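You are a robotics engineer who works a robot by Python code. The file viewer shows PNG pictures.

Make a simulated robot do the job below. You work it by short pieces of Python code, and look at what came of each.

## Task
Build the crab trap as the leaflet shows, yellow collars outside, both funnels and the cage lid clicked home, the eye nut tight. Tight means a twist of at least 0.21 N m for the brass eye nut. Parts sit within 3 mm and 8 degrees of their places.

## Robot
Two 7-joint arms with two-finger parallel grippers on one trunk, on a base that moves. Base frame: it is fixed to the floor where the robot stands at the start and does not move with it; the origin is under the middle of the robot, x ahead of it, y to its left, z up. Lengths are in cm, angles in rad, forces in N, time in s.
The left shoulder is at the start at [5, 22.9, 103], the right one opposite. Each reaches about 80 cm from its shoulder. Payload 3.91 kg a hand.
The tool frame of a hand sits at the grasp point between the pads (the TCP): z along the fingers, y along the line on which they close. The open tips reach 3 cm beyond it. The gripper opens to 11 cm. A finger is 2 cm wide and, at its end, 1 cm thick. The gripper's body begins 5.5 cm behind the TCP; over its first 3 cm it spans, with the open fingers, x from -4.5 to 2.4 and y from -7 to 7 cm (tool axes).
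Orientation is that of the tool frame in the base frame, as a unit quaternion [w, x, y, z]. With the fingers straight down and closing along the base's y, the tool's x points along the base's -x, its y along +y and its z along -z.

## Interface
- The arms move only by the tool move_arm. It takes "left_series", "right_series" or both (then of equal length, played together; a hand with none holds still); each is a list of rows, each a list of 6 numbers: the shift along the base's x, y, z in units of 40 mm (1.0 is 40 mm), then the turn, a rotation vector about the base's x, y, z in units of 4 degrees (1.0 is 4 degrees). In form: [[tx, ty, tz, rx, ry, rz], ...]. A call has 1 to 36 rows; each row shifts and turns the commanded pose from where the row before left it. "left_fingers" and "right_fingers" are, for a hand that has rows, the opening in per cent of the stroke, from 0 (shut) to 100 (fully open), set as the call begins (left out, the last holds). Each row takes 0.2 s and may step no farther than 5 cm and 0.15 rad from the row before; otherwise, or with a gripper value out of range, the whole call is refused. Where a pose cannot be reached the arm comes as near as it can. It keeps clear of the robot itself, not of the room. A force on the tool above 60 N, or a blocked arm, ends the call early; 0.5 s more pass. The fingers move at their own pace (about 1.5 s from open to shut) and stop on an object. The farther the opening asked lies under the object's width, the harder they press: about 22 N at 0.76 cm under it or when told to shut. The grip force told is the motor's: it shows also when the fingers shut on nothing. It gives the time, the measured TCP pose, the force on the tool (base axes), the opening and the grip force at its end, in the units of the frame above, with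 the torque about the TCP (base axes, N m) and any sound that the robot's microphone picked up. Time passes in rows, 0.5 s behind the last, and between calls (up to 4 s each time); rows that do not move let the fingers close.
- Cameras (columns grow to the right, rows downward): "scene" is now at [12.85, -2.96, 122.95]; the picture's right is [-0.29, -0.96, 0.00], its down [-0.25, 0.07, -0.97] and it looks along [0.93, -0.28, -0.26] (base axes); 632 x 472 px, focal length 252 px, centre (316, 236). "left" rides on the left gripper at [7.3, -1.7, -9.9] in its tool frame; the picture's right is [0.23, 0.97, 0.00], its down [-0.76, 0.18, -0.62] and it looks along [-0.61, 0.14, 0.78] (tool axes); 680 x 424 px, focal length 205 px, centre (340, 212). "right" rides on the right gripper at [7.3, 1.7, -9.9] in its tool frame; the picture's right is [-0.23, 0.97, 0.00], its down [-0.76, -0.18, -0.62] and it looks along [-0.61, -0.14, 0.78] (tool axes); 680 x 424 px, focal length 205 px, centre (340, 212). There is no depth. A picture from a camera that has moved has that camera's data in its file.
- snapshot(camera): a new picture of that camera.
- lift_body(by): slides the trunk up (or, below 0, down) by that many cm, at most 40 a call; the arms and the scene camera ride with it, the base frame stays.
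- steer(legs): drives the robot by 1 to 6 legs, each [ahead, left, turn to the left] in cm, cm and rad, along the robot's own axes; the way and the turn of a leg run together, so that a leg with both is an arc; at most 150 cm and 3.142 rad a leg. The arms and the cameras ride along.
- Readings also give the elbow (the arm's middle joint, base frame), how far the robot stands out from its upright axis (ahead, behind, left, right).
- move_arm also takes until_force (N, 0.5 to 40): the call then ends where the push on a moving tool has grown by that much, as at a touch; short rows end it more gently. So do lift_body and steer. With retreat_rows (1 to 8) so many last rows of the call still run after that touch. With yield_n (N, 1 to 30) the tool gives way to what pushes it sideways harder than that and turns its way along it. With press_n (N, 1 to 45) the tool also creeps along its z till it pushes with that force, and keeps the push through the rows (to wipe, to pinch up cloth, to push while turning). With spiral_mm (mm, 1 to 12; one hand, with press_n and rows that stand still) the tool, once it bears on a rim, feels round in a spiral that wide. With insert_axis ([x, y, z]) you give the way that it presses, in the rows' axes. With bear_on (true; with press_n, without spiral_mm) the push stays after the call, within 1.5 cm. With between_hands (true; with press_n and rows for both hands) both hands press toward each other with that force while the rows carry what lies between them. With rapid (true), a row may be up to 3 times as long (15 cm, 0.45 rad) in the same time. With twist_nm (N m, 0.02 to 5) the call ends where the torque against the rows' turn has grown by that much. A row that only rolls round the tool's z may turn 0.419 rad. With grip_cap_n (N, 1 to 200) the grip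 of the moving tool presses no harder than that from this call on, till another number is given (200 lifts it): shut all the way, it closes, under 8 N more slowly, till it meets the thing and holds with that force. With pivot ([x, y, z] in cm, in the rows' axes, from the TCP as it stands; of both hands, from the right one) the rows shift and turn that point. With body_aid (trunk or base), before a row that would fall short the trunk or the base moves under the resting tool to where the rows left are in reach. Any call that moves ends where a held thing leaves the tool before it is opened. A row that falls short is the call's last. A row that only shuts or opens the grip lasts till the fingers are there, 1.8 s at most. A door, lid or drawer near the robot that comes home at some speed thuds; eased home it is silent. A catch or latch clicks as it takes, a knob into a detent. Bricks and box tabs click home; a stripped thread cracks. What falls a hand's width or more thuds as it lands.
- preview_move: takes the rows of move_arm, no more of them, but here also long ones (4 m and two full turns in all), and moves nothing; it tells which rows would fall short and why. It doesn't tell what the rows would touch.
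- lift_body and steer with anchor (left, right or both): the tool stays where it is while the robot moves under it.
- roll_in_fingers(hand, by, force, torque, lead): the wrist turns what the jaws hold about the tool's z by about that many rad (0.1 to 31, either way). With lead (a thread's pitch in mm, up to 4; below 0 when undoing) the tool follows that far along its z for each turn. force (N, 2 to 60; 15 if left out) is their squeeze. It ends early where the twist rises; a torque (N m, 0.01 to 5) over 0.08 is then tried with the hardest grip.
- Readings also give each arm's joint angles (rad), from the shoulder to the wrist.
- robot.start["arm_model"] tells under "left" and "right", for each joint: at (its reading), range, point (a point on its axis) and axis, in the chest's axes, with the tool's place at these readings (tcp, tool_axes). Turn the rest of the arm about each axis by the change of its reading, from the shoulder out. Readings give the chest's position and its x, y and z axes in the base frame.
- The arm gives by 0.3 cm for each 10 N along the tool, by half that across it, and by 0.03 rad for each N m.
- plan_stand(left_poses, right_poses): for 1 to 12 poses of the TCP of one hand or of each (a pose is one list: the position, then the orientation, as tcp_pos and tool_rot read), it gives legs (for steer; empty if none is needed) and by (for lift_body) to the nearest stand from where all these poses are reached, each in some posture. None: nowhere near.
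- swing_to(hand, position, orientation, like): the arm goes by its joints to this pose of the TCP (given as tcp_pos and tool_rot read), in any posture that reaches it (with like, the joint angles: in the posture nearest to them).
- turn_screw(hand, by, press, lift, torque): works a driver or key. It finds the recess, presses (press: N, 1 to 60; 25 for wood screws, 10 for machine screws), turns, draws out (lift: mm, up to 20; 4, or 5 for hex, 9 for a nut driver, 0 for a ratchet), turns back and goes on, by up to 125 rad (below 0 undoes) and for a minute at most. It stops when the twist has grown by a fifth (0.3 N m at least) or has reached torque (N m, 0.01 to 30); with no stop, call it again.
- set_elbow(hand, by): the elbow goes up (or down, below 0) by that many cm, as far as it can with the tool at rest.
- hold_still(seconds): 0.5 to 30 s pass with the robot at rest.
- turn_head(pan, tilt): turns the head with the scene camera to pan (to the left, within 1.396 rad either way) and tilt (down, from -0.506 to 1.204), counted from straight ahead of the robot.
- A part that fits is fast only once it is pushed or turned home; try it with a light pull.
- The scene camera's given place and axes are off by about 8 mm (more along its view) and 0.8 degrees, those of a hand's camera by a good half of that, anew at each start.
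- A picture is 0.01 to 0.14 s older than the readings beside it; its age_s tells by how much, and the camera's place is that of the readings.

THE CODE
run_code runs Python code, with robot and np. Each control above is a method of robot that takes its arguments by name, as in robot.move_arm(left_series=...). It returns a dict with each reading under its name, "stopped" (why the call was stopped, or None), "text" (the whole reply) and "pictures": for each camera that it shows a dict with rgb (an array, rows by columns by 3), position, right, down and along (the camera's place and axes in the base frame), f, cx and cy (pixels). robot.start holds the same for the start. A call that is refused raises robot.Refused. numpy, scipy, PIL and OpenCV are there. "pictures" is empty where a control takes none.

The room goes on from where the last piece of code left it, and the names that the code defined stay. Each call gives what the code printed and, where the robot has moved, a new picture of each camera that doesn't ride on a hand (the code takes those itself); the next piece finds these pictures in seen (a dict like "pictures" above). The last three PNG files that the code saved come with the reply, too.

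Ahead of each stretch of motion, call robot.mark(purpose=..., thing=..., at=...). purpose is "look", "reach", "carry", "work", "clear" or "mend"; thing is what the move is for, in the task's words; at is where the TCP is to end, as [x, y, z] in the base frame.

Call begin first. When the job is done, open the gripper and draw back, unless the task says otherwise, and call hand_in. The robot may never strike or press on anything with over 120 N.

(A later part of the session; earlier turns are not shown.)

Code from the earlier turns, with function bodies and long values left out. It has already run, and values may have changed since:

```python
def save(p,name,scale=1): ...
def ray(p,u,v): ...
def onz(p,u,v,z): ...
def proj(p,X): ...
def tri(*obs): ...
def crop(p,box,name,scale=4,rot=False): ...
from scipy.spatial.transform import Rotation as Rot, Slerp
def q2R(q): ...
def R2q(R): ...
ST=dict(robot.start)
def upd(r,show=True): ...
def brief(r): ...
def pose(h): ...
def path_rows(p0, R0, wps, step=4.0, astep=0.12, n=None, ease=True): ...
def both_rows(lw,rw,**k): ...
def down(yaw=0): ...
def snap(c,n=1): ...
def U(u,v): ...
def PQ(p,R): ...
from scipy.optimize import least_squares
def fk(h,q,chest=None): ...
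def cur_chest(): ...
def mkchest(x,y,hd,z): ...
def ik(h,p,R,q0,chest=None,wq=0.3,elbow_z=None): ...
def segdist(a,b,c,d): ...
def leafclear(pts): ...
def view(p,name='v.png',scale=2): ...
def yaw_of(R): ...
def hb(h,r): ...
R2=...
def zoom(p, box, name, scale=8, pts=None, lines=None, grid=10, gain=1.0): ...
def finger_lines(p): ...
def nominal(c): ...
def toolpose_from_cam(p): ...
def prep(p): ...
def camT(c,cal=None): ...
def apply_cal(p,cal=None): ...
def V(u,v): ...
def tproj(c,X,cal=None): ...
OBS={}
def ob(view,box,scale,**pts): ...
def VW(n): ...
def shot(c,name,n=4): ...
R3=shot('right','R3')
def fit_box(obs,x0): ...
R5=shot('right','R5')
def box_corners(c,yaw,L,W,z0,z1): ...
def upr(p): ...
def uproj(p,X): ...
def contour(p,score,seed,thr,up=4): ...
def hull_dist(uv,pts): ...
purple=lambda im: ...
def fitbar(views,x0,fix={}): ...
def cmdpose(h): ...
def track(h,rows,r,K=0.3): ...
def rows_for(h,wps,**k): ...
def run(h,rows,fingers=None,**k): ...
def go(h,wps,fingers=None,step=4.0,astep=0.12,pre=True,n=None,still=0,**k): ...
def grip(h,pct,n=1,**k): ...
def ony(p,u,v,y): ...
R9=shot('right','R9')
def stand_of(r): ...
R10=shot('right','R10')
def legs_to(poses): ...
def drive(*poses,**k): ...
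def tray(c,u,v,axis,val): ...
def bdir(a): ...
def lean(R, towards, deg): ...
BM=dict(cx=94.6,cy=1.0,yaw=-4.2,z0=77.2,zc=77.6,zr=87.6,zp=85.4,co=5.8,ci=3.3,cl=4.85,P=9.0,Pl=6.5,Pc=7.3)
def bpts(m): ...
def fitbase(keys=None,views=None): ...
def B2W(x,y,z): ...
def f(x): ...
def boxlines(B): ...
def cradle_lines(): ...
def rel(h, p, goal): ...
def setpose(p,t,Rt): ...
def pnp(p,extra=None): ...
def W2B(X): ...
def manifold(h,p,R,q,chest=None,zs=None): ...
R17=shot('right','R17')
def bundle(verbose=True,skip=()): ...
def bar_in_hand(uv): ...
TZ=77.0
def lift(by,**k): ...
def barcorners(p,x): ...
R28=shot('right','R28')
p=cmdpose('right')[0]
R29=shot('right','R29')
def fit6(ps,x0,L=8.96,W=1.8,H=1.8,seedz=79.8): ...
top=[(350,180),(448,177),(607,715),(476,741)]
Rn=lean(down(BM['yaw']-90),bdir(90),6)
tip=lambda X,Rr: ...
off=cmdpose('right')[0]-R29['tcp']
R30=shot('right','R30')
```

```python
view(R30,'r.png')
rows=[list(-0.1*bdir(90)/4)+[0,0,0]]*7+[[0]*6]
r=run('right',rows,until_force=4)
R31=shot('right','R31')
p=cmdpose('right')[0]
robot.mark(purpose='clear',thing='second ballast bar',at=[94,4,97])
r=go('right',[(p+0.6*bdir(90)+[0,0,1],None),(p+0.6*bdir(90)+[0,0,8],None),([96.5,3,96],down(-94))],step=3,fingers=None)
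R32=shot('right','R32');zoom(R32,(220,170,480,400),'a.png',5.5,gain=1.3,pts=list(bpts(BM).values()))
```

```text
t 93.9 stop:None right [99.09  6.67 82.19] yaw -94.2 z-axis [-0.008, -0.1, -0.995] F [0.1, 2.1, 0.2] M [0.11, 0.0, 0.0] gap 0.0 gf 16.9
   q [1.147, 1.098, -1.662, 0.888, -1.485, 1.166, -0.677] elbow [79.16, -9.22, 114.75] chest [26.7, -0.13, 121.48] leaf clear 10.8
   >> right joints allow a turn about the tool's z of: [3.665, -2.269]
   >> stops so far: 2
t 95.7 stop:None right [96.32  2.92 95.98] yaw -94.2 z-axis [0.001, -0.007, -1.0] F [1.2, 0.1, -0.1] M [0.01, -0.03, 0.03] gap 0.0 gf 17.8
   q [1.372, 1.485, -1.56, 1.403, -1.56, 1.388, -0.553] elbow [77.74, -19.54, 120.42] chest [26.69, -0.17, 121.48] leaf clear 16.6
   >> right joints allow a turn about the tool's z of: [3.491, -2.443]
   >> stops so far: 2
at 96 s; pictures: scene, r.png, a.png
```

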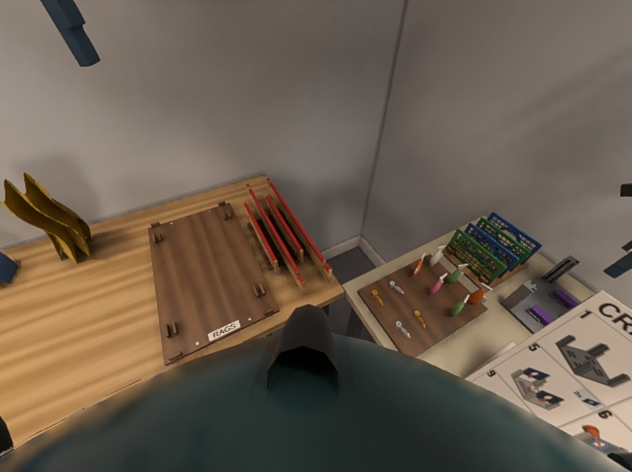

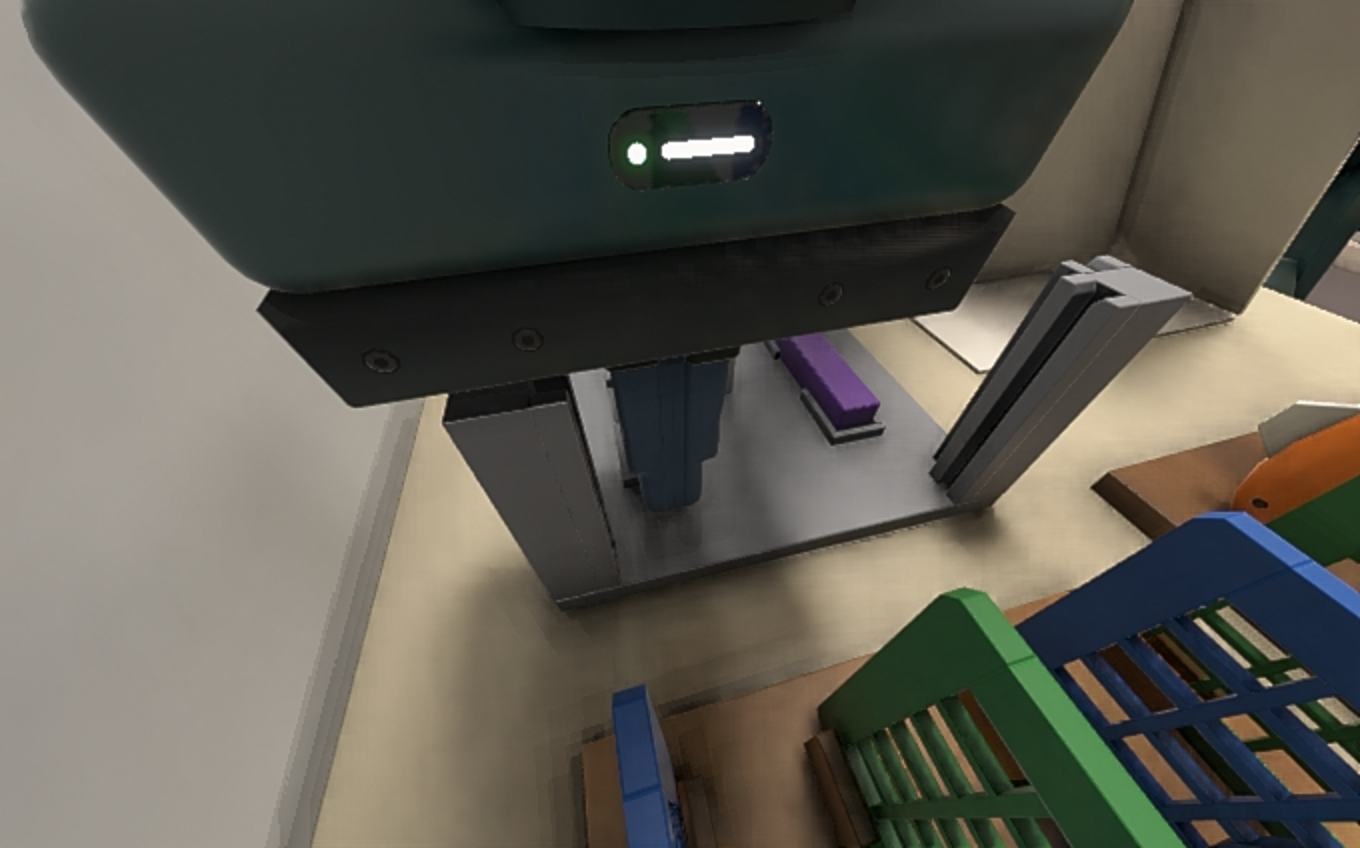

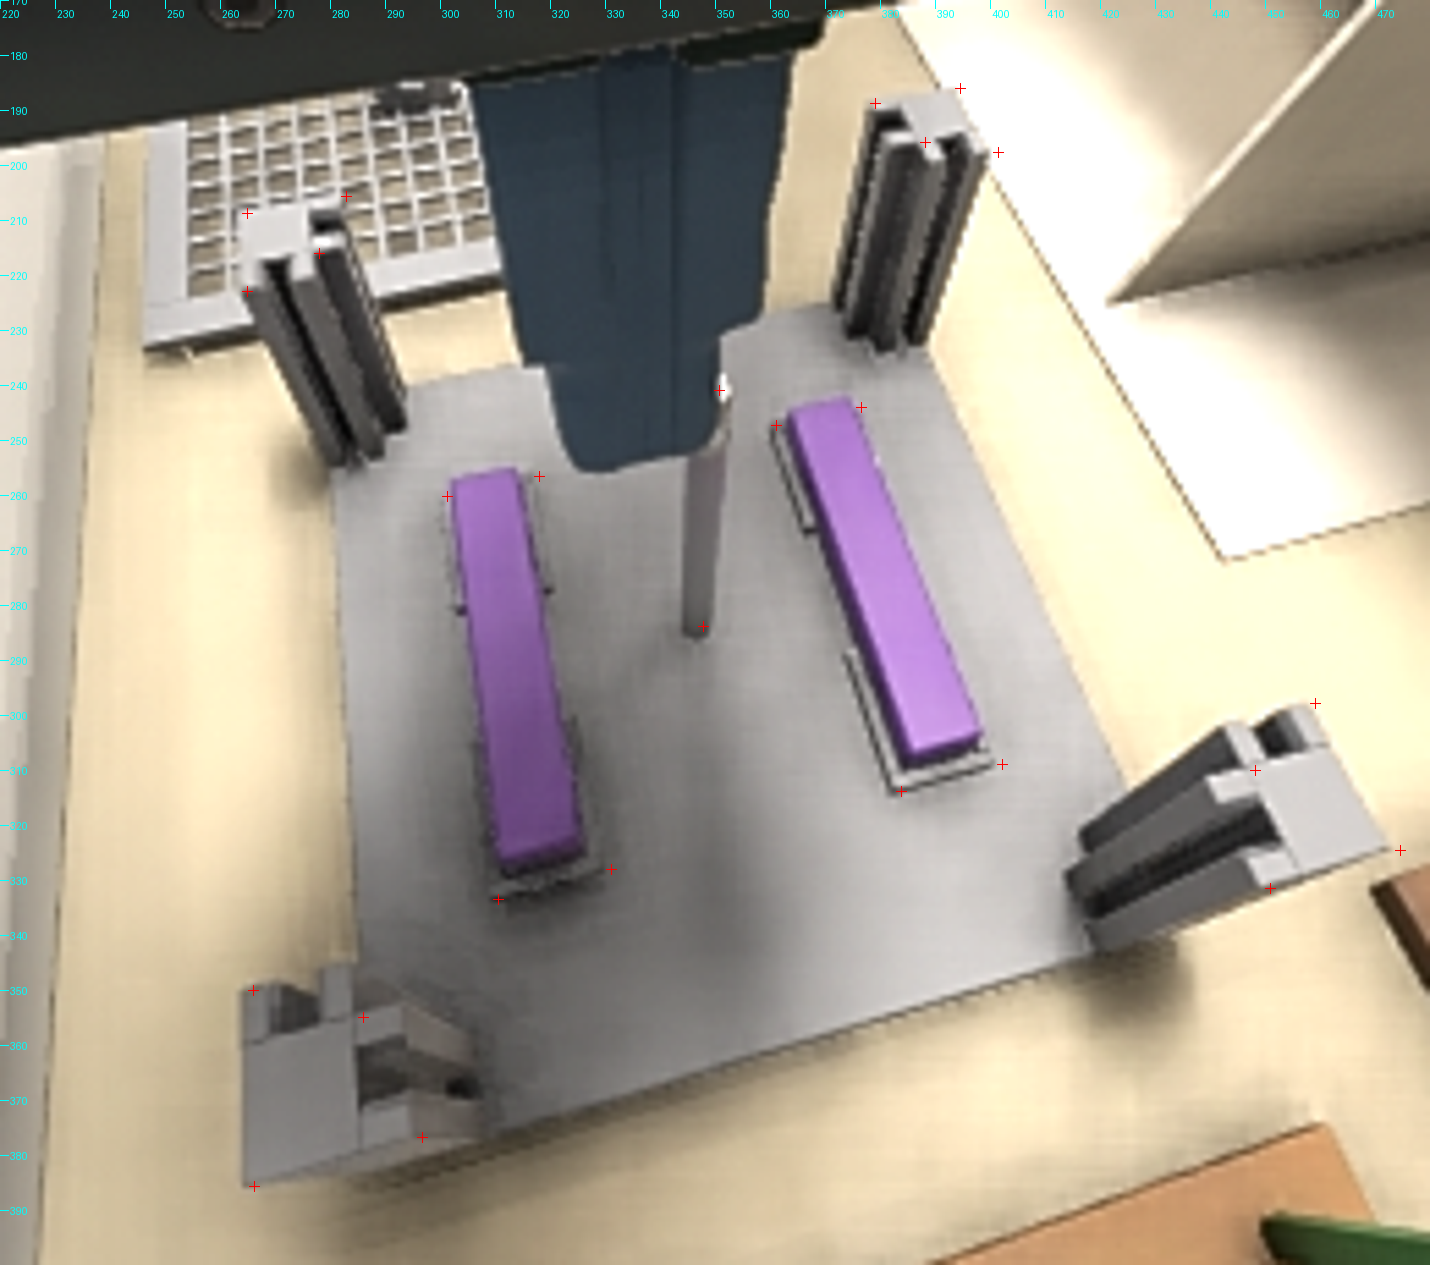

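```python
ob('R32',(220,170),5.5,cBL1=(492,897),cBL2=(606,867),rodb=(696,626),cFL1=(895,791),cFL2=(994,765),cFR1=(773,425),pBLo=(243,1188),pBLa=(243,989),pBLb=(413,1138),pBLc=(355,1017),pFLo=(1391,849),pFLa=(1305,702),pFLb=(1261,888),pFRo=(954,88),pFRa=(991,152),pFRb=(870,102),pBRo=(241,212),pBRb=(341,196),foot=(1224,561))
pnp(R32)
for z in(79.6,79.85): print(z,[W2B(onz(R32,*V(220+u/5.5,170+v/5.5),z))[:2] for u,v in[(450,477),(518,466),(584,843),(499,864)]],'| front',[W2B(onz(R32,*V(220+u/5.5,170+v/5.5),z))[:2] for u,v in[(789,408),(850,395),(982,734),(909,757)]])
zoom(R32,(295,305,340,345),'a.png',14,gain=1.8);zoom(R32,(370,285,415,325),'b.png',14,gain=1.3)
```

```text
pnp R32 shift [-0.13  0.05 -0.01] rot [ 0.03  0.03 -0.01] tcp [96.33  2.86 96.  ] {'rodb': [0.3, 0.0], 'cBL1': [-0.0, 0.3], 'cBL2': [-0.3, 0.3], 'cFL1': [-0.1, 0.0], 'cFL2': [0.4, -0.2], 'cFR1': [-0.3, 0.0], 'pBLo': [0.2, -0.4], 'pBLa': [0.1, 0.2], 'pBLb': [-0.1, -0.2], 'pBLc': [-0.2, -0.1], 'pBRo': [-0.1, 0.2], 'pBRb': [-0.1, -0.0], 'pFLo': [-0.1, 0.1], 'pFLa': [0.4, 0.2], 'pFLb': [-0.0, -0.1], 'pFRo': [0.2, -0.1], 'pFRa': [0.1, -0.0], 'pFRb': [-0.0, 0.1]}
79.6 [array([ 5.46, -4.72]), array([ 3.69, -4.62]), array([3.67, 4.43]), array([5.49, 4.41])] | front [array([-3.71, -4.62]), array([-5.45, -4.62]), array([-5.43,  4.35]), array([-3.66,  4.42])]
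79.85 [array([ 5.44, -4.59]), array([ 3.69, -4.49]), array([3.67, 4.48]), array([5.47, 4.45])] | front [array([-3.65, -4.49]), array([-5.37, -4.49]), array([-5.35,  4.39]), array([-3.6 ,  4.47])]
at 96 s; pictures: a.png, b.png
```

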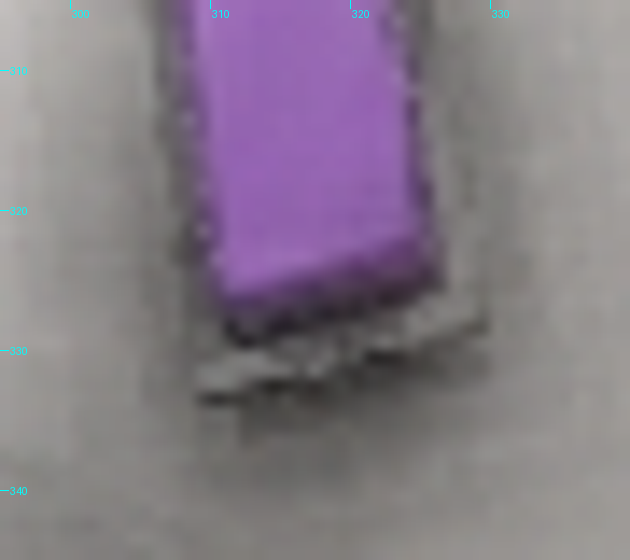

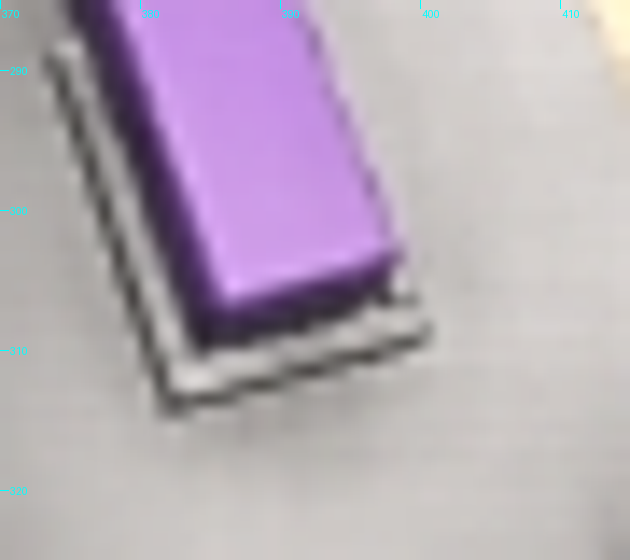

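```python
th=np.linspace(0,2*np.pi,72,endpoint=False)
def circ(c,r,z): return np.c_[c[0]+r*np.cos(th),c[1]+r*np.sin(th),np.full(len(th),z)]
red=lambda im:(im[...,0]-im[...,1])/(im[...,0]+im[...,1]+20)
def fitcyl(views,x0,score,thr,seedf,fixz=None):
    cs=[(p,contour(p,score,uproj(p,seedf(p)),thr)[::3]) for p in views]
    def f(x):
        B=np.r_[circ(x,x[2],x[3]),circ(x,x[2],x[4])]
        return np.concatenate([hull_dist(uproj(p,B),c) for p,c in cs]+[[(x[3]-fixz)*100] if fixz else []])
    s=least_squares(f,x0,loss='cauchy',f_scale=0.4);print(s.x,'med',np.median(abs(s.fun)).round(2));return s.x
cg=fitcyl([R2,R3,R5,R17],[72,-54.05,2.2,77,80.4],red,0.17,lambda p:[72+1.9,-54.05,80.4])
zoom(R17,(385,165,510,365),'a.png',6,lines=[circ(cg,cg[2],cg[3]),circ(cg,cg[2],cg[4]),circ(cg,cg[2]-0.35,cg[4]),circ(cg,0.5,77.3)])
zoom(R9,(235,280,285,325),'b.png',16)
zoom(R10,(238,255,288,300),'c.png',16)
```

```text
[ 72.07 -54.1    2.07  76.89  80.51] med 0.17
at 96 s; pictures: a.png, b.png, c.png
```

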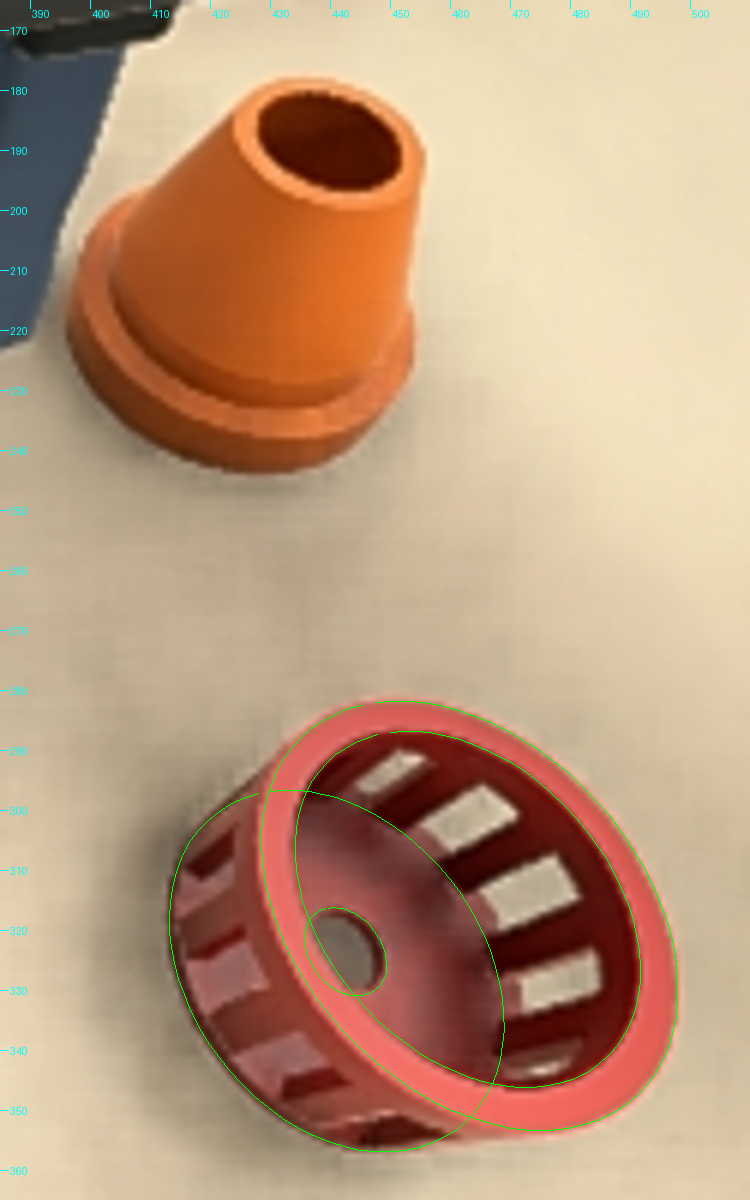

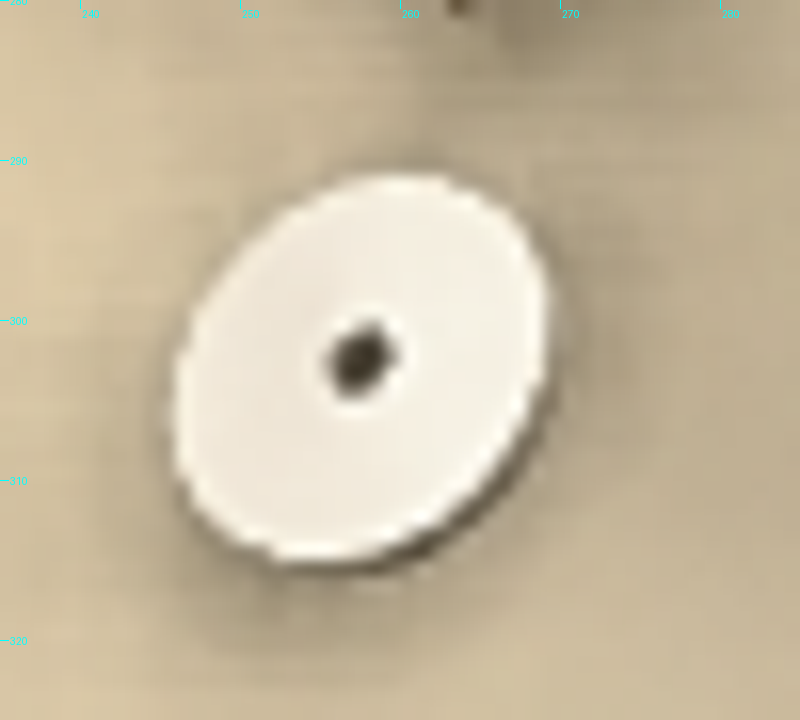

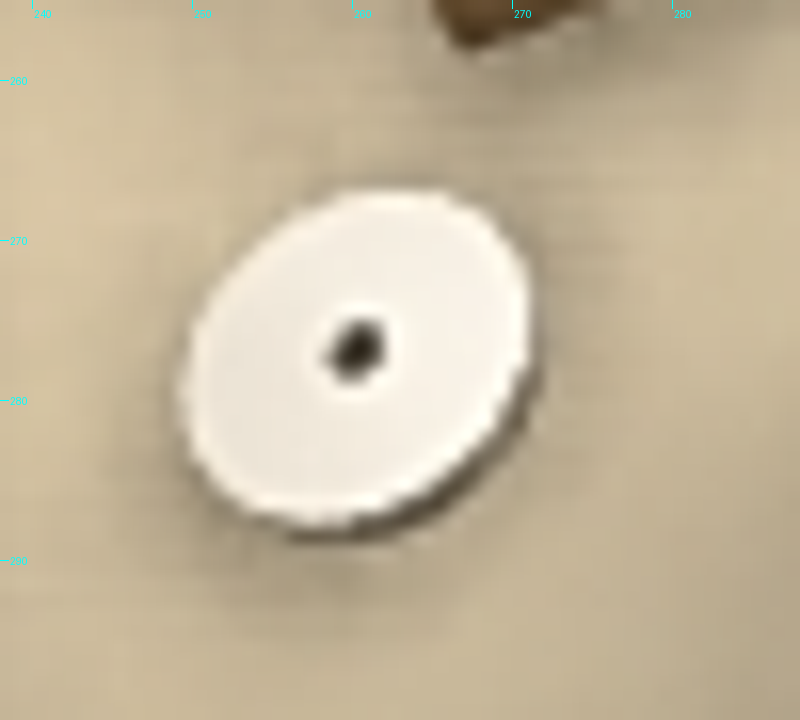

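```python
def hdir(a): return np.array([np.cos(np.radians(a)),np.sin(np.radians(a)),0])
def tilted(yaw,beta): return lean(down(yaw),hdir(yaw),beta)   # leans away from the camera's side
def sim(h,wps,q=None,chest=None,every=1):
    q=np.array(ST[h+'_joint angles']) if q is None else q
    for p,Rr in wps:
        q,e,ea,pts=ik(h,np.array(p,float),Rr,q,chest);print('  sim',np.array(p),'err %.2f %.1f'%(e,ea),q,'elbow',pts[3],'wrist',pts[5],'clear %.1f'%leafclear(pts))
    return q
robot.mark(purpose='reach',thing='bait cage',at=[71.2,-54,81])
r=go('right',[([90,3,111],down(-115))],fingers=56)
r=drive((26.4,-8,14))
Rc=tilted(-185,30);G=np.array([cg[0],cg[1],79.4]);gc=G-Rc.apply([0,0,1.8]);print(gc)
wps=[([70,-52,100],tilted(-180,12)),(gc+[-1,0,7],Rc)]
sim('right',wps+[(gc,Rc)])
print(robot.preview_move(right_series=rows_for('right',wps+[(gc,Rc)]))['text'])
```

```text
t 97.3 stop:None right [ 89.92   2.9  110.8 ] yaw -114.9 z-axis [0.005, -0.004, -1.0] F [-0.6, 0.1, 0.2] M [-0.01, -0.03, 0.03] gap 6.13 gf 0.0
   q [1.557, 1.587, -1.29, 1.698, -1.541, 1.84, 0.007] elbow [75.89, -22.36, 121.99] chest [26.7, -0.16, 121.48] leaf clear 18.2
   >> right joints allow a turn about the tool's z of: [2.967, -2.967]
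   >> stops so far: 2
t 100.0 stopped: None
  left [58.6, 28.96, 130.93] [0.0, -0.121, 0.993, 0.0] F [-0.3, 0.0, -0.1] M [-0.01, 0.01, 0.01] gap 10.99 gf 0.1
  right [73.44, -50.44, 110.85] [0.001, 0.985, 0.175, -0.001] F [0.1, 0.0, 0.1] M [0.0, 0.01, -0.03] gap 6.13 gf 0.2
  >> stops so far: 2
  robot [26.23, -7.87, 0.242] deg 13.9 chest [26.52, -7.73, 121.46] elbows [33.36, 40.54, 138.67] [46.09, -58.44, 122.05] out [45.6, 29.5, 52.3, 58.9]
[ 71.18 -54.02  80.96]
  sim [ 70 -52 100] err 0.00 0.0 [ 1.48  1.87 -1.6   1.96 -1.66  1.26  0.35] elbow [ 37.23 -59.82 122.03] wrist [ 66.05 -52.   118.59] clear 18.3
  sim [ 70.18 -54.02  87.96] err 0.01 0.0 [ 1.53  1.88 -2.13  1.92 -2.19  0.56  0.72] elbow [ 36.35 -59.82 120.75] wrist [ 60.72 -53.2  104.42] clear 19.3
  sim [ 71.18 -54.02  80.96] err 0.01 0.0 [ 1.54  1.66 -2.39  1.74 -2.52  0.35  1.17] elbow [ 42.84 -59.22 120.04] wrist [ 61.72 -53.2   97.43] clear 20.7
every row is in reach
at 100 s; pictures: scene
```

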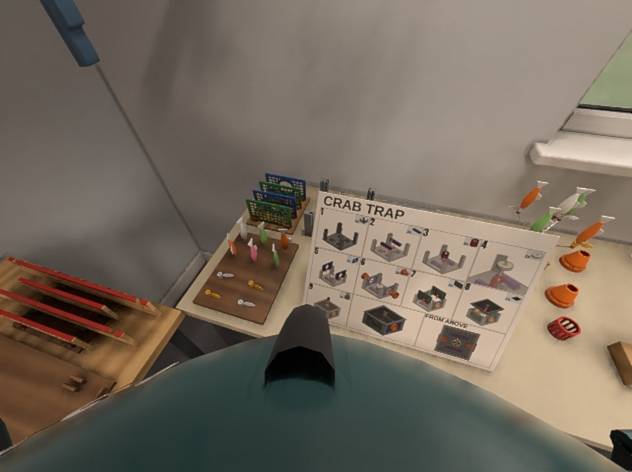

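```python
r=go('right',[([70.5,-52.5,100],tilted(-180,12)),(gc+[-0.7,0,5],Rc)])
R33=shot('right','R33');view(R33,'r.png')
def fitcyl1(p,x0,score,thr,seed,R=None):
    c=contour(p,score,uproj(p,seed),thr)[::3]
    def f(x):
        B=np.r_[circ(x,x0[2],x0[3]),circ(x,x0[2],x0[4])];return hull_dist(uproj(p,B),c)
    s=least_squares(f,x0[:2],loss='cauchy',f_scale=0.4);print(s.x,'med',np.median(abs(s.fun)).round(2));return s.x
c=fitcyl1(R33,cg,red,0.17,[cg[0]+1.9,cg[1],80.5])
```

```text
t 102.3 stop:None right [ 70.4  -53.93  86.13] yaw 174.7 z-axis [0.499, -0.046, -0.866] F [-0.1, 0.0, 0.1] M [-0.05, -0.01, 0.0] gap 6.13 gf 0.2
   q [1.279, 1.798, -1.998, 1.887, -2.295, 0.461, 0.911] elbow [39.23, -60.21, 122.16] chest [26.46, -7.81, 121.46] leaf clear 19.5
   >> right joints allow a turn about the tool's z of: [2.967, -4.712]
   >> stops so far: 2
[ 72.05 -54.06] med 0.25
at 102 s; pictures: scene, r.png
```

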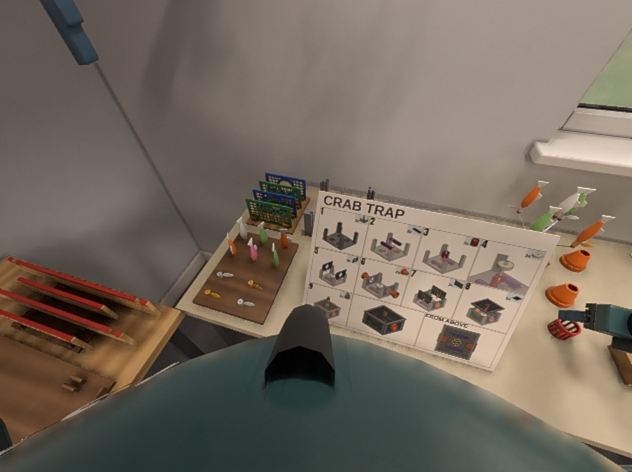

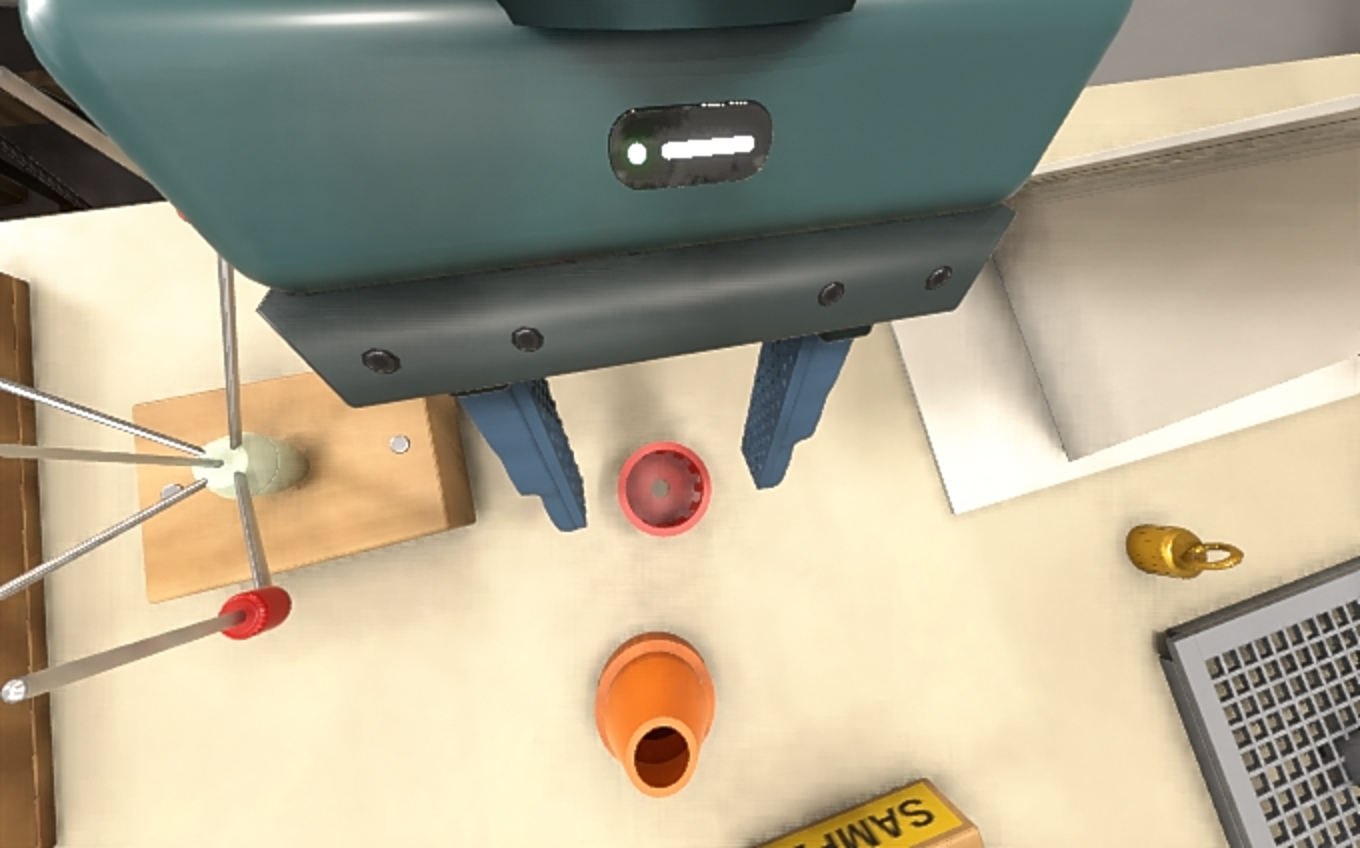

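```python
g=rel('right',R33,np.array([c[0],c[1],79.4])-Rc.apply([0,0,1.8]))
r=go('right',[(g,Rc)],step=2)
r=grip('right',0,n=3)
R34=shot('right','R34')
robot.mark(purpose='carry',thing='bait cage',at=[94.4,0.2,82])
r=go('right',[(cmdpose('right')[0]+[0,0,5],None)],step=2)
R35=shot('right','R35');zoom(R34,(270,180,400,290),'a.png',8);zoom(R35,(270,180,400,290),'b.png',8)
```

```text
t 103.7 stop:None right [ 71.16 -54.05  80.99] yaw 175.2 z-axis [0.497, -0.042, -0.867] F [0.9, 0.4, 0.2] M [-0.01, 0.01, -0.02] gap 6.13 gf 0.0
   q [1.286, 1.648, -2.164, 1.745, -2.546, 0.335, 1.211] elbow [43.14, -59.21, 120.31] chest [26.47, -7.81, 121.46] leaf clear 20.8
   >> right joints allow a turn about the tool's z of: [1.92, -4.363]
   >> stops so far: 2
t 104.9 stop:None right [ 71.15 -54.05  80.99] yaw 175.2 z-axis [0.497, -0.042, -0.867] F [-0.8, 0.3, 0.1] M [-0.03, 0.01, 0.01] gap 4.09 gf 21.7
   q [1.286, 1.648, -2.162, 1.745, -2.546, 0.337, 1.211] elbow [43.14, -59.21, 120.31] chest [26.46, -7.81, 121.46] leaf clear 20.8
   >> right joints allow a turn about the tool's z of: [1.92, -4.363]
   >> stops so far: 2
t 106.2 stop:None right [ 71.09 -53.91  85.99] yaw 175.4 z-axis [0.497, -0.039, -0.867] F [0.0, 0.9, 0.2] M [0.01, 0.0, 0.02] gap 4.09 gf 21.6
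   q [1.258, 1.775, -1.976, 1.861, -2.264, 0.452, 0.885] elbow [40.1, -59.78, 121.78] chest [26.47, -7.82, 121.46] leaf clear 19.3
   >> right joints allow a turn about the tool's z of: [2.443, -4.712]
   >> stops so far: 2
at 106 s; pictures: scene, a.png, b.png
```

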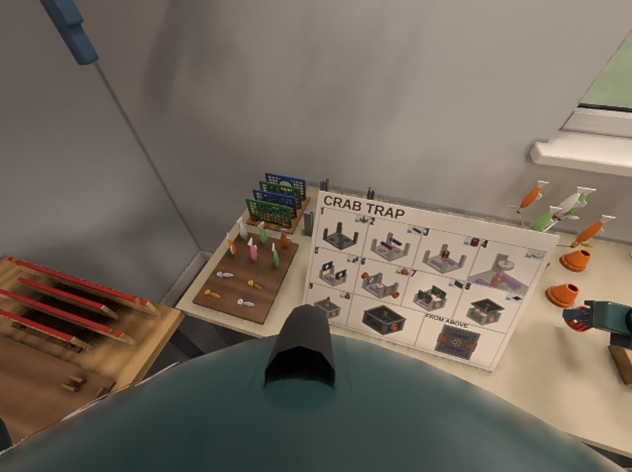

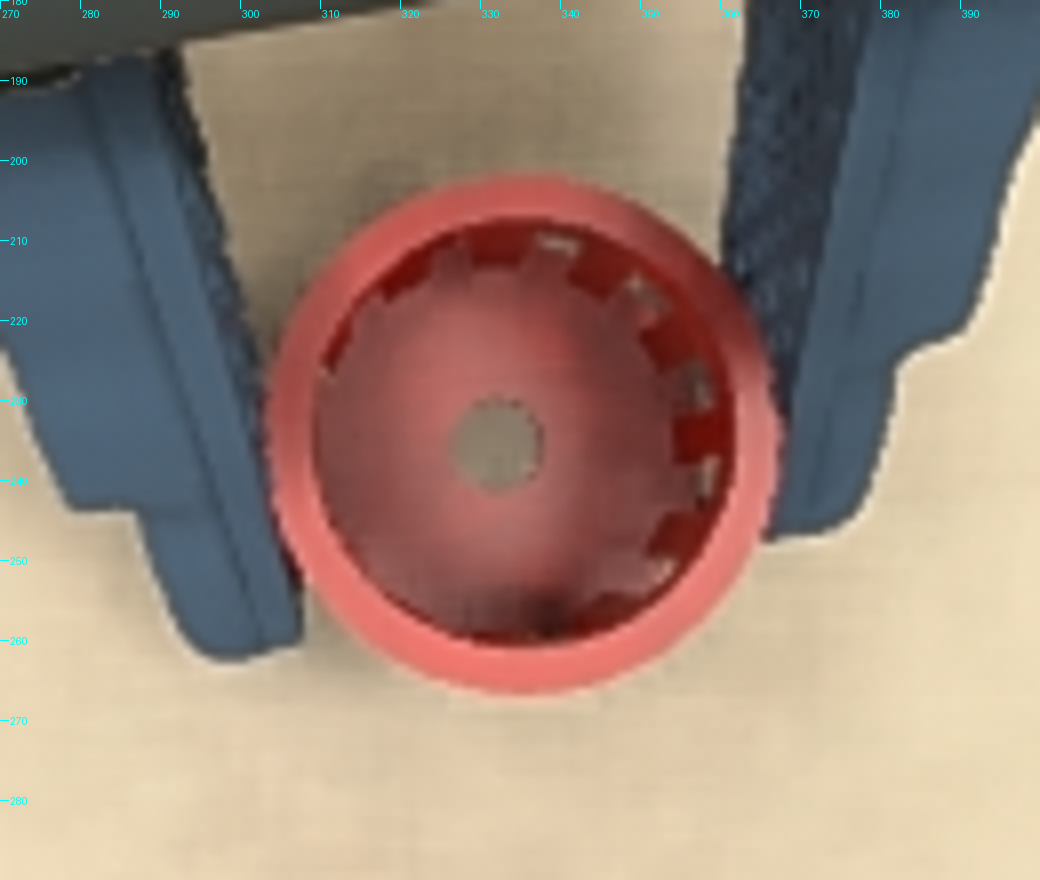

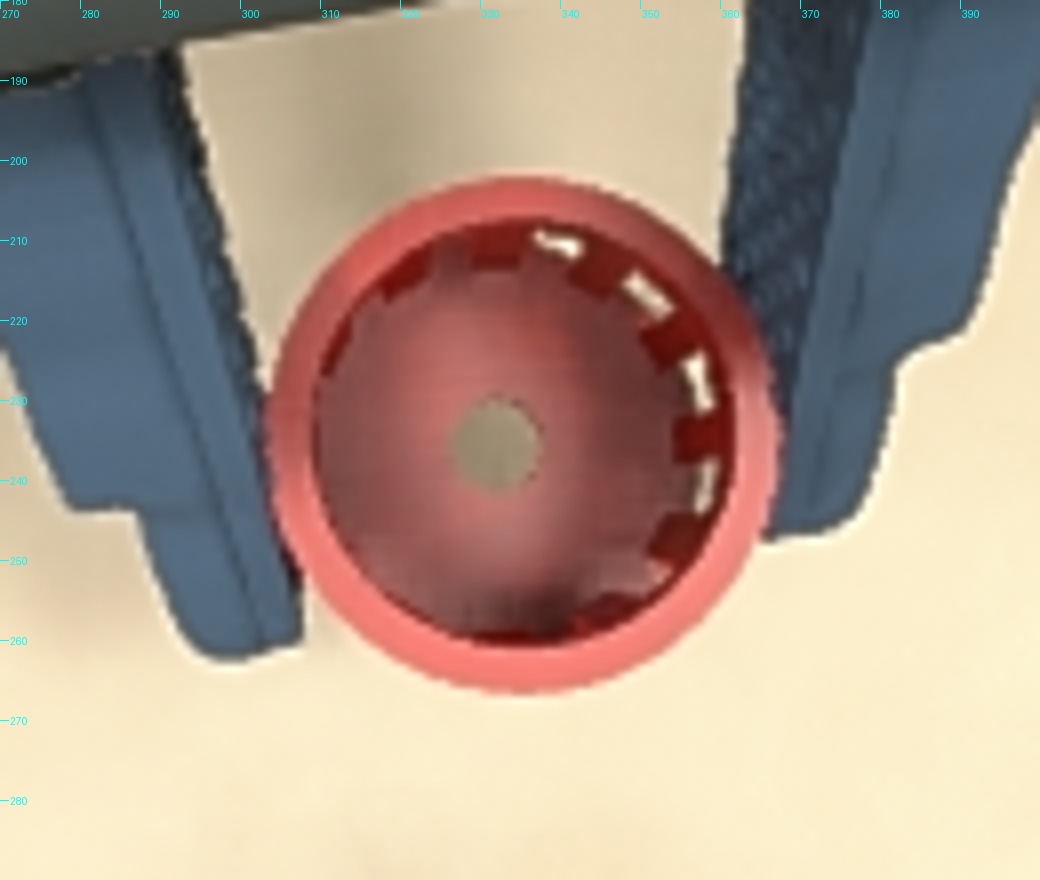

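```python
hole_t=R34['R'].inv().apply(onz(R34,*V(332.1,235.6),TZ+0.05)-R34['tcp']);up_t=R34['R'].inv().apply([0,0,1]);print('hole',hole_t,'axis',up_t)
Rb=tilted(BM['yaw']-90,30)
q=sim('right',[([72,-52,100],tilted(-170,30)),([76,-47,111],tilted(-139,30))])
ch=mkchest(26.6,-1,57,121.5);print(fk('right',q,ch)[0])
gb=B2W(0,0,BM['z0'])-Rb.apply(hole_t);print(gb)
q=sim('right',[(gb+[0,0,z],Rb) for z in(28,20,13,6,0)],q,ch)
r=go('right',[([72,-52.5,100],tilted(-172,30)),([76,-47,111],tilted(-139,30))],step=3.3)
r=drive((26.6,-1,57))
```

```text
hole [-1.12 -0.02  3.79] axis [ 0.5  -0.   -0.87]
  sim [ 72 -52 100] err 0.01 0.0 [ 1.41  1.97 -1.63  2.01 -1.67  0.83  0.14] elbow [ 33.95 -59.75 123.01] wrist [ 62.64 -53.64 116.45] clear 19.3
  sim [ 76 -47 111] err 0.00 0.0 [ 1.59  1.77 -1.4   1.82 -1.31  1.28 -0.44] elbow [ 40.05 -59.75 121.7 ] wrist [ 68.83 -53.23 127.45] clear 23.4
[ 89.53   4.27 111.04]
[94.42  0.23 81.9 ]
  sim [ 94.42   0.23 109.9 ] err 0.00 0.0 [ 1.59  1.77 -1.43  1.6  -1.24  1.32 -0.69] elbow [ 72.06 -29.56 121.68] wrist [ 93.72  -9.24 126.35] clear 18.1
  sim [ 94.42   0.23 101.9 ] err 0.00 0.0 [ 1.51  1.78 -1.62  1.6  -1.2   1.07 -0.79] elbow [ 71.94 -29.7  121.65] wrist [ 93.72  -9.24 118.35] clear 17.2
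  sim [94.42  0.23 94.9 ] err 0.00 0.0 [ 1.44  1.72 -1.79  1.55 -1.11  0.85 -0.9 ] elbow [ 72.94 -28.49 121.43] wrist [ 93.72  -9.24 111.35] clear 14.8
  sim [94.42  0.23 87.9 ] err 0.00 0.0 [ 1.34  1.61 -1.93  1.45 -0.92  0.65 -1.09] elbow [ 74.76 -25.9  120.7 ] wrist [ 93.72  -9.24 104.36] clear 12.3
  sim [94.42  0.23 81.9 ] err 0.00 0.0 [ 1.17  1.48 -1.96  1.31 -0.61  0.52 -1.35] elbow [ 76.45 -22.67 118.98] wrist [93.72 -9.24 98.36] clear 10.4
t 108.9 stop:None right [ 75.98 -47.07 111.03] yaw -139.0 z-axis [0.38, 0.33, -0.864] F [-0.1, 0.5, -1.3] M [-0.02, 0.03, -0.02] gap 4.09 gf 21.5
   q [1.501, 1.78, -1.325, 1.817, -1.293, 1.258, -0.445] elbow [40.0, -59.64, 122.32] chest [26.51, -7.77, 121.43] leaf clear 23.4
   >> right joints allow a turn about the tool's z of: [3.491, -2.443]
   >> stops so far: 2
t 111.5 stopped: None
  left [25.33, 47.8, 130.85] [-0.001, -0.475, 0.88, 0.0] F [0.1, 0.2, -0.4] M [-0.02, -0.02, -0.03] gap 10.99 gf 0.0
  right [89.82, 4.03, 110.85] [-0.173, 0.719, 0.645, 0.194] F [0.0, -0.9, 0.8] M [0.01, 0.02, 0.0] gap 4.09 gf 22.4
  >> stops so far: 2
  robot [26.6, -0.95, 0.988] deg 56.6 chest [26.87, -1.05, 121.57] elbows [-1.16, 39.02, 138.33] [71.9, -29.92, 122.69] out [44.8, 29.5, 52.4, 59.6]
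at 112 s; pictures: scene
```

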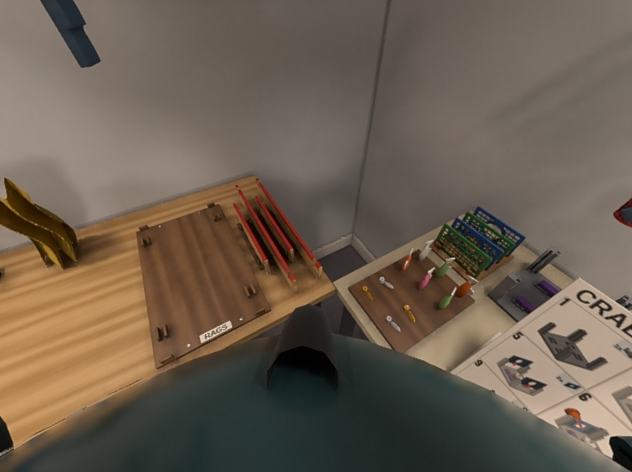

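```python
R36=shot('right','R36')
r=go('right',[(gb+[0,0,BM['zr']+0.8-BM['z0']],Rb)],step=3)
R37=shot('right','R37');view(R36,'r0.png');zoom(R37,(200,170,480,380),'b.png',5,pts=list(bpts(BM).values()));zoom(R37,(312,216,352,256),'a.png',20,pts=[B2W(0,0,BM['zr'])])
```

```text
t 113.6 stop:None right [94.43  0.08 94.39] yaw -94.5 z-axis [0.041, 0.499, -0.866] F [0.2, 0.4, -0.8] M [0.0, 0.02, 0.01] gap 4.09 gf 22.0
   q [1.292, 1.716, -1.681, 1.559, -1.082, 0.81, -0.916] elbow [73.21, -28.56, 121.91] chest [26.88, -1.06, 121.57] leaf clear 14.9
   >> right joints allow a turn about the tool's z of: [3.84, -2.094]
   >> stops so far: 2
at 114 s; pictures: scene, r0.png, b.png, a.png
```

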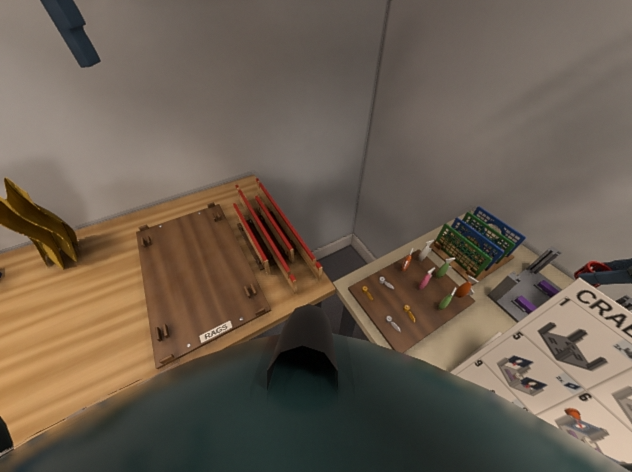

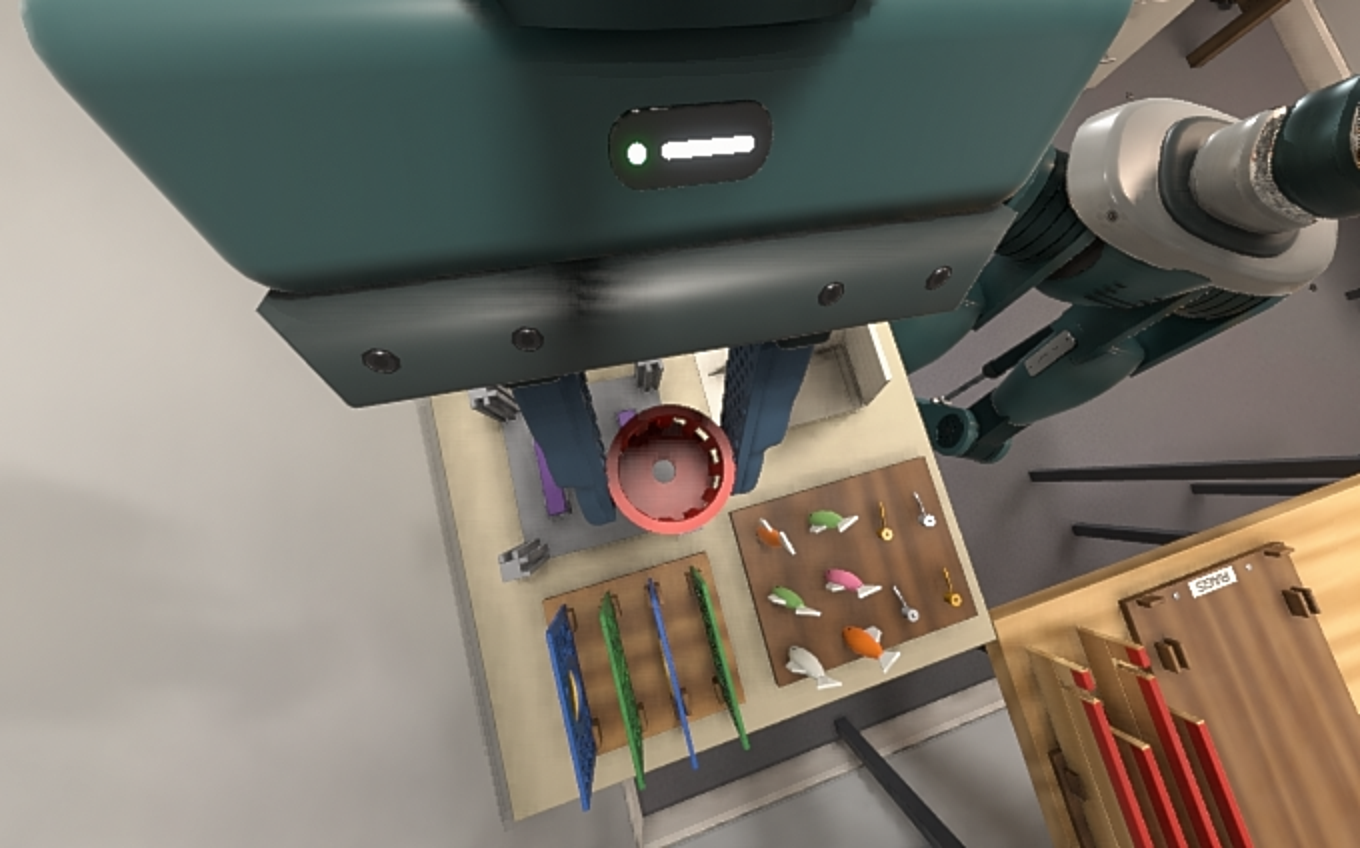

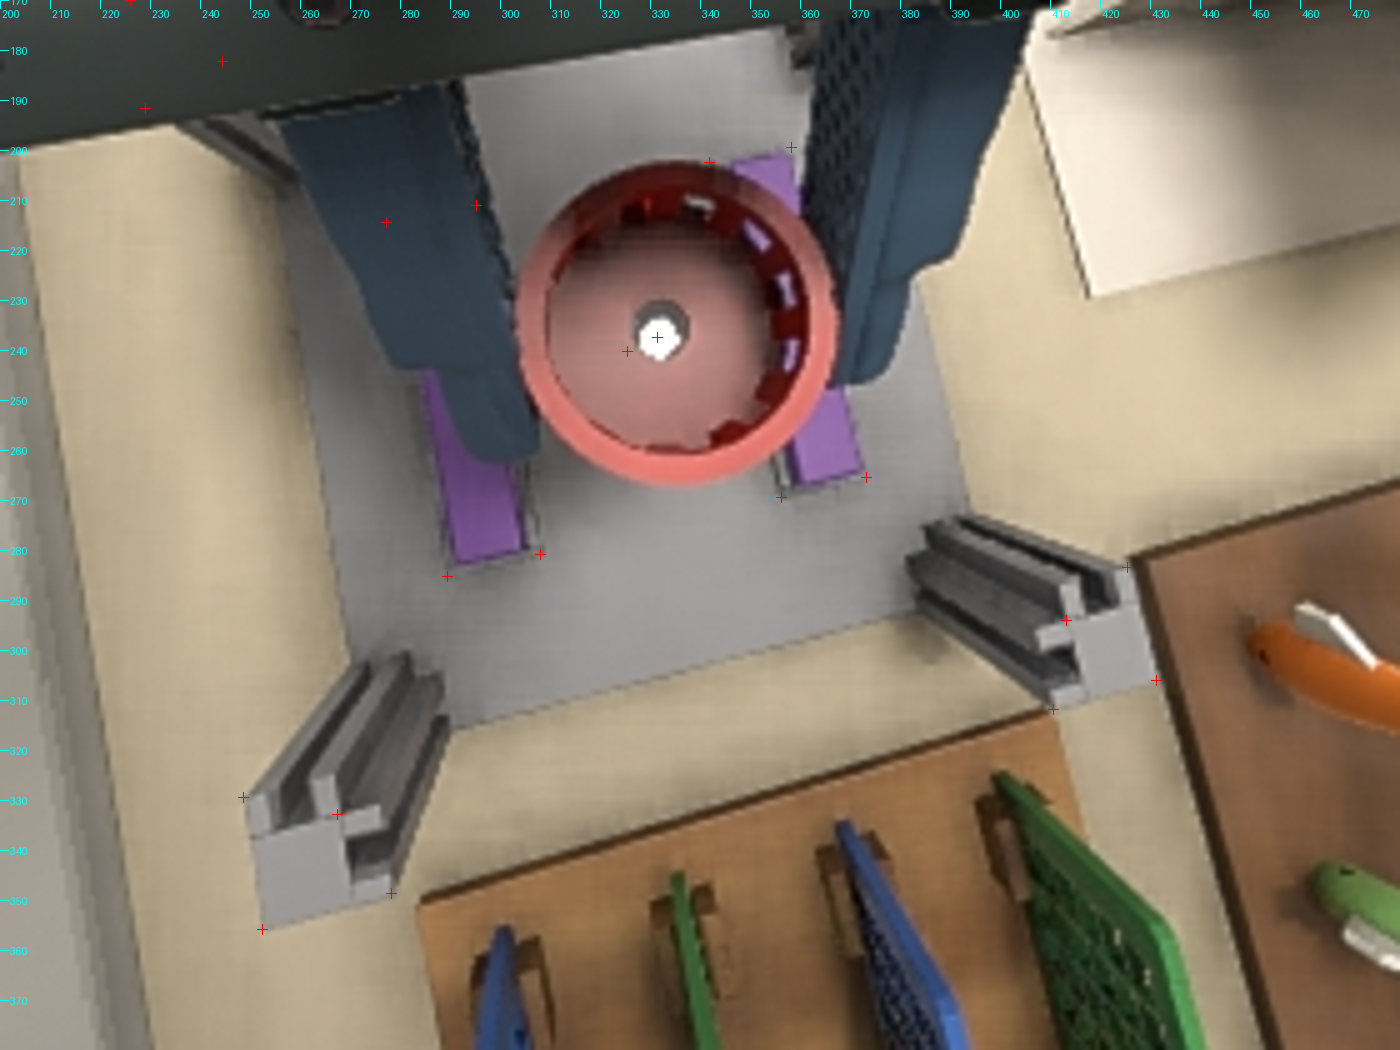

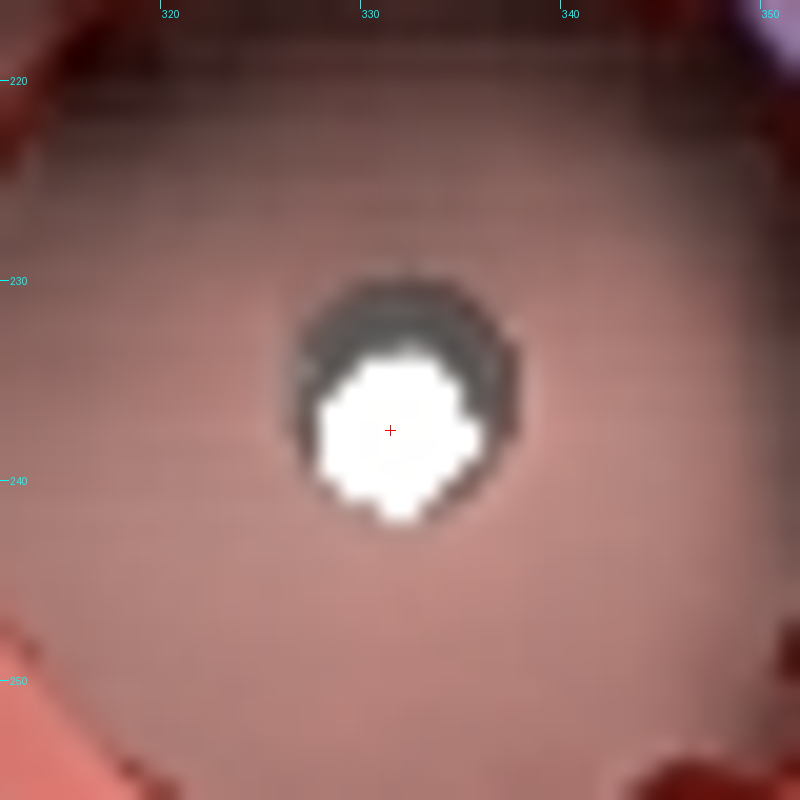

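```python
rt=onz(R37,*V(331.75,237.6),BM['zr']);hw=R37['tcp']+R37['R'].apply(hole_t);d=rt-hw;print(d)
rows=[[d[0]/4,d[1]/4,-0.2/4,0,0,0]]+[[0,0,-0.3/4,0,0,0]]*5+[[0,0,-0.5/4,0,0,0]]*20+[[0,0,-0.2/4,0,0,0]]*6
r=run('right',rows,until_force=6)
R38=shot('right','R38');view(R38,'r.png')
```

```text
[-0.01  0.14 -0.99]
t 120.6 stop:stopped in row 32 (right hand): the force on the tool changed by as much as was asked; the commanded pose now lies on the row's line, as far along as the tool got right [94.44  0.31 81.94] yaw -94.5 z-axis [0.041, 0.499, -0.866] F [0.4, -0.9, 0.2] M [0.01, 0.0, 0.03] gap 4.09 gf 21.6
   q [1.073, 1.485, -1.852, 1.326, -0.661, 0.518, -1.316] elbow [76.46, -23.27, 118.83] chest [26.88, -1.05, 121.56] leaf clear 10.4
   >> right joints allow a turn about the tool's z of: [4.363, -1.571]
   >> stops so far: 2
   >> stopped in row 32 (right hand): the force on the tool changed by as much as was asked; the commanded pose now lies on the row's line, as far along as the tool got
at 121 s; pictures: scene, r.png
```

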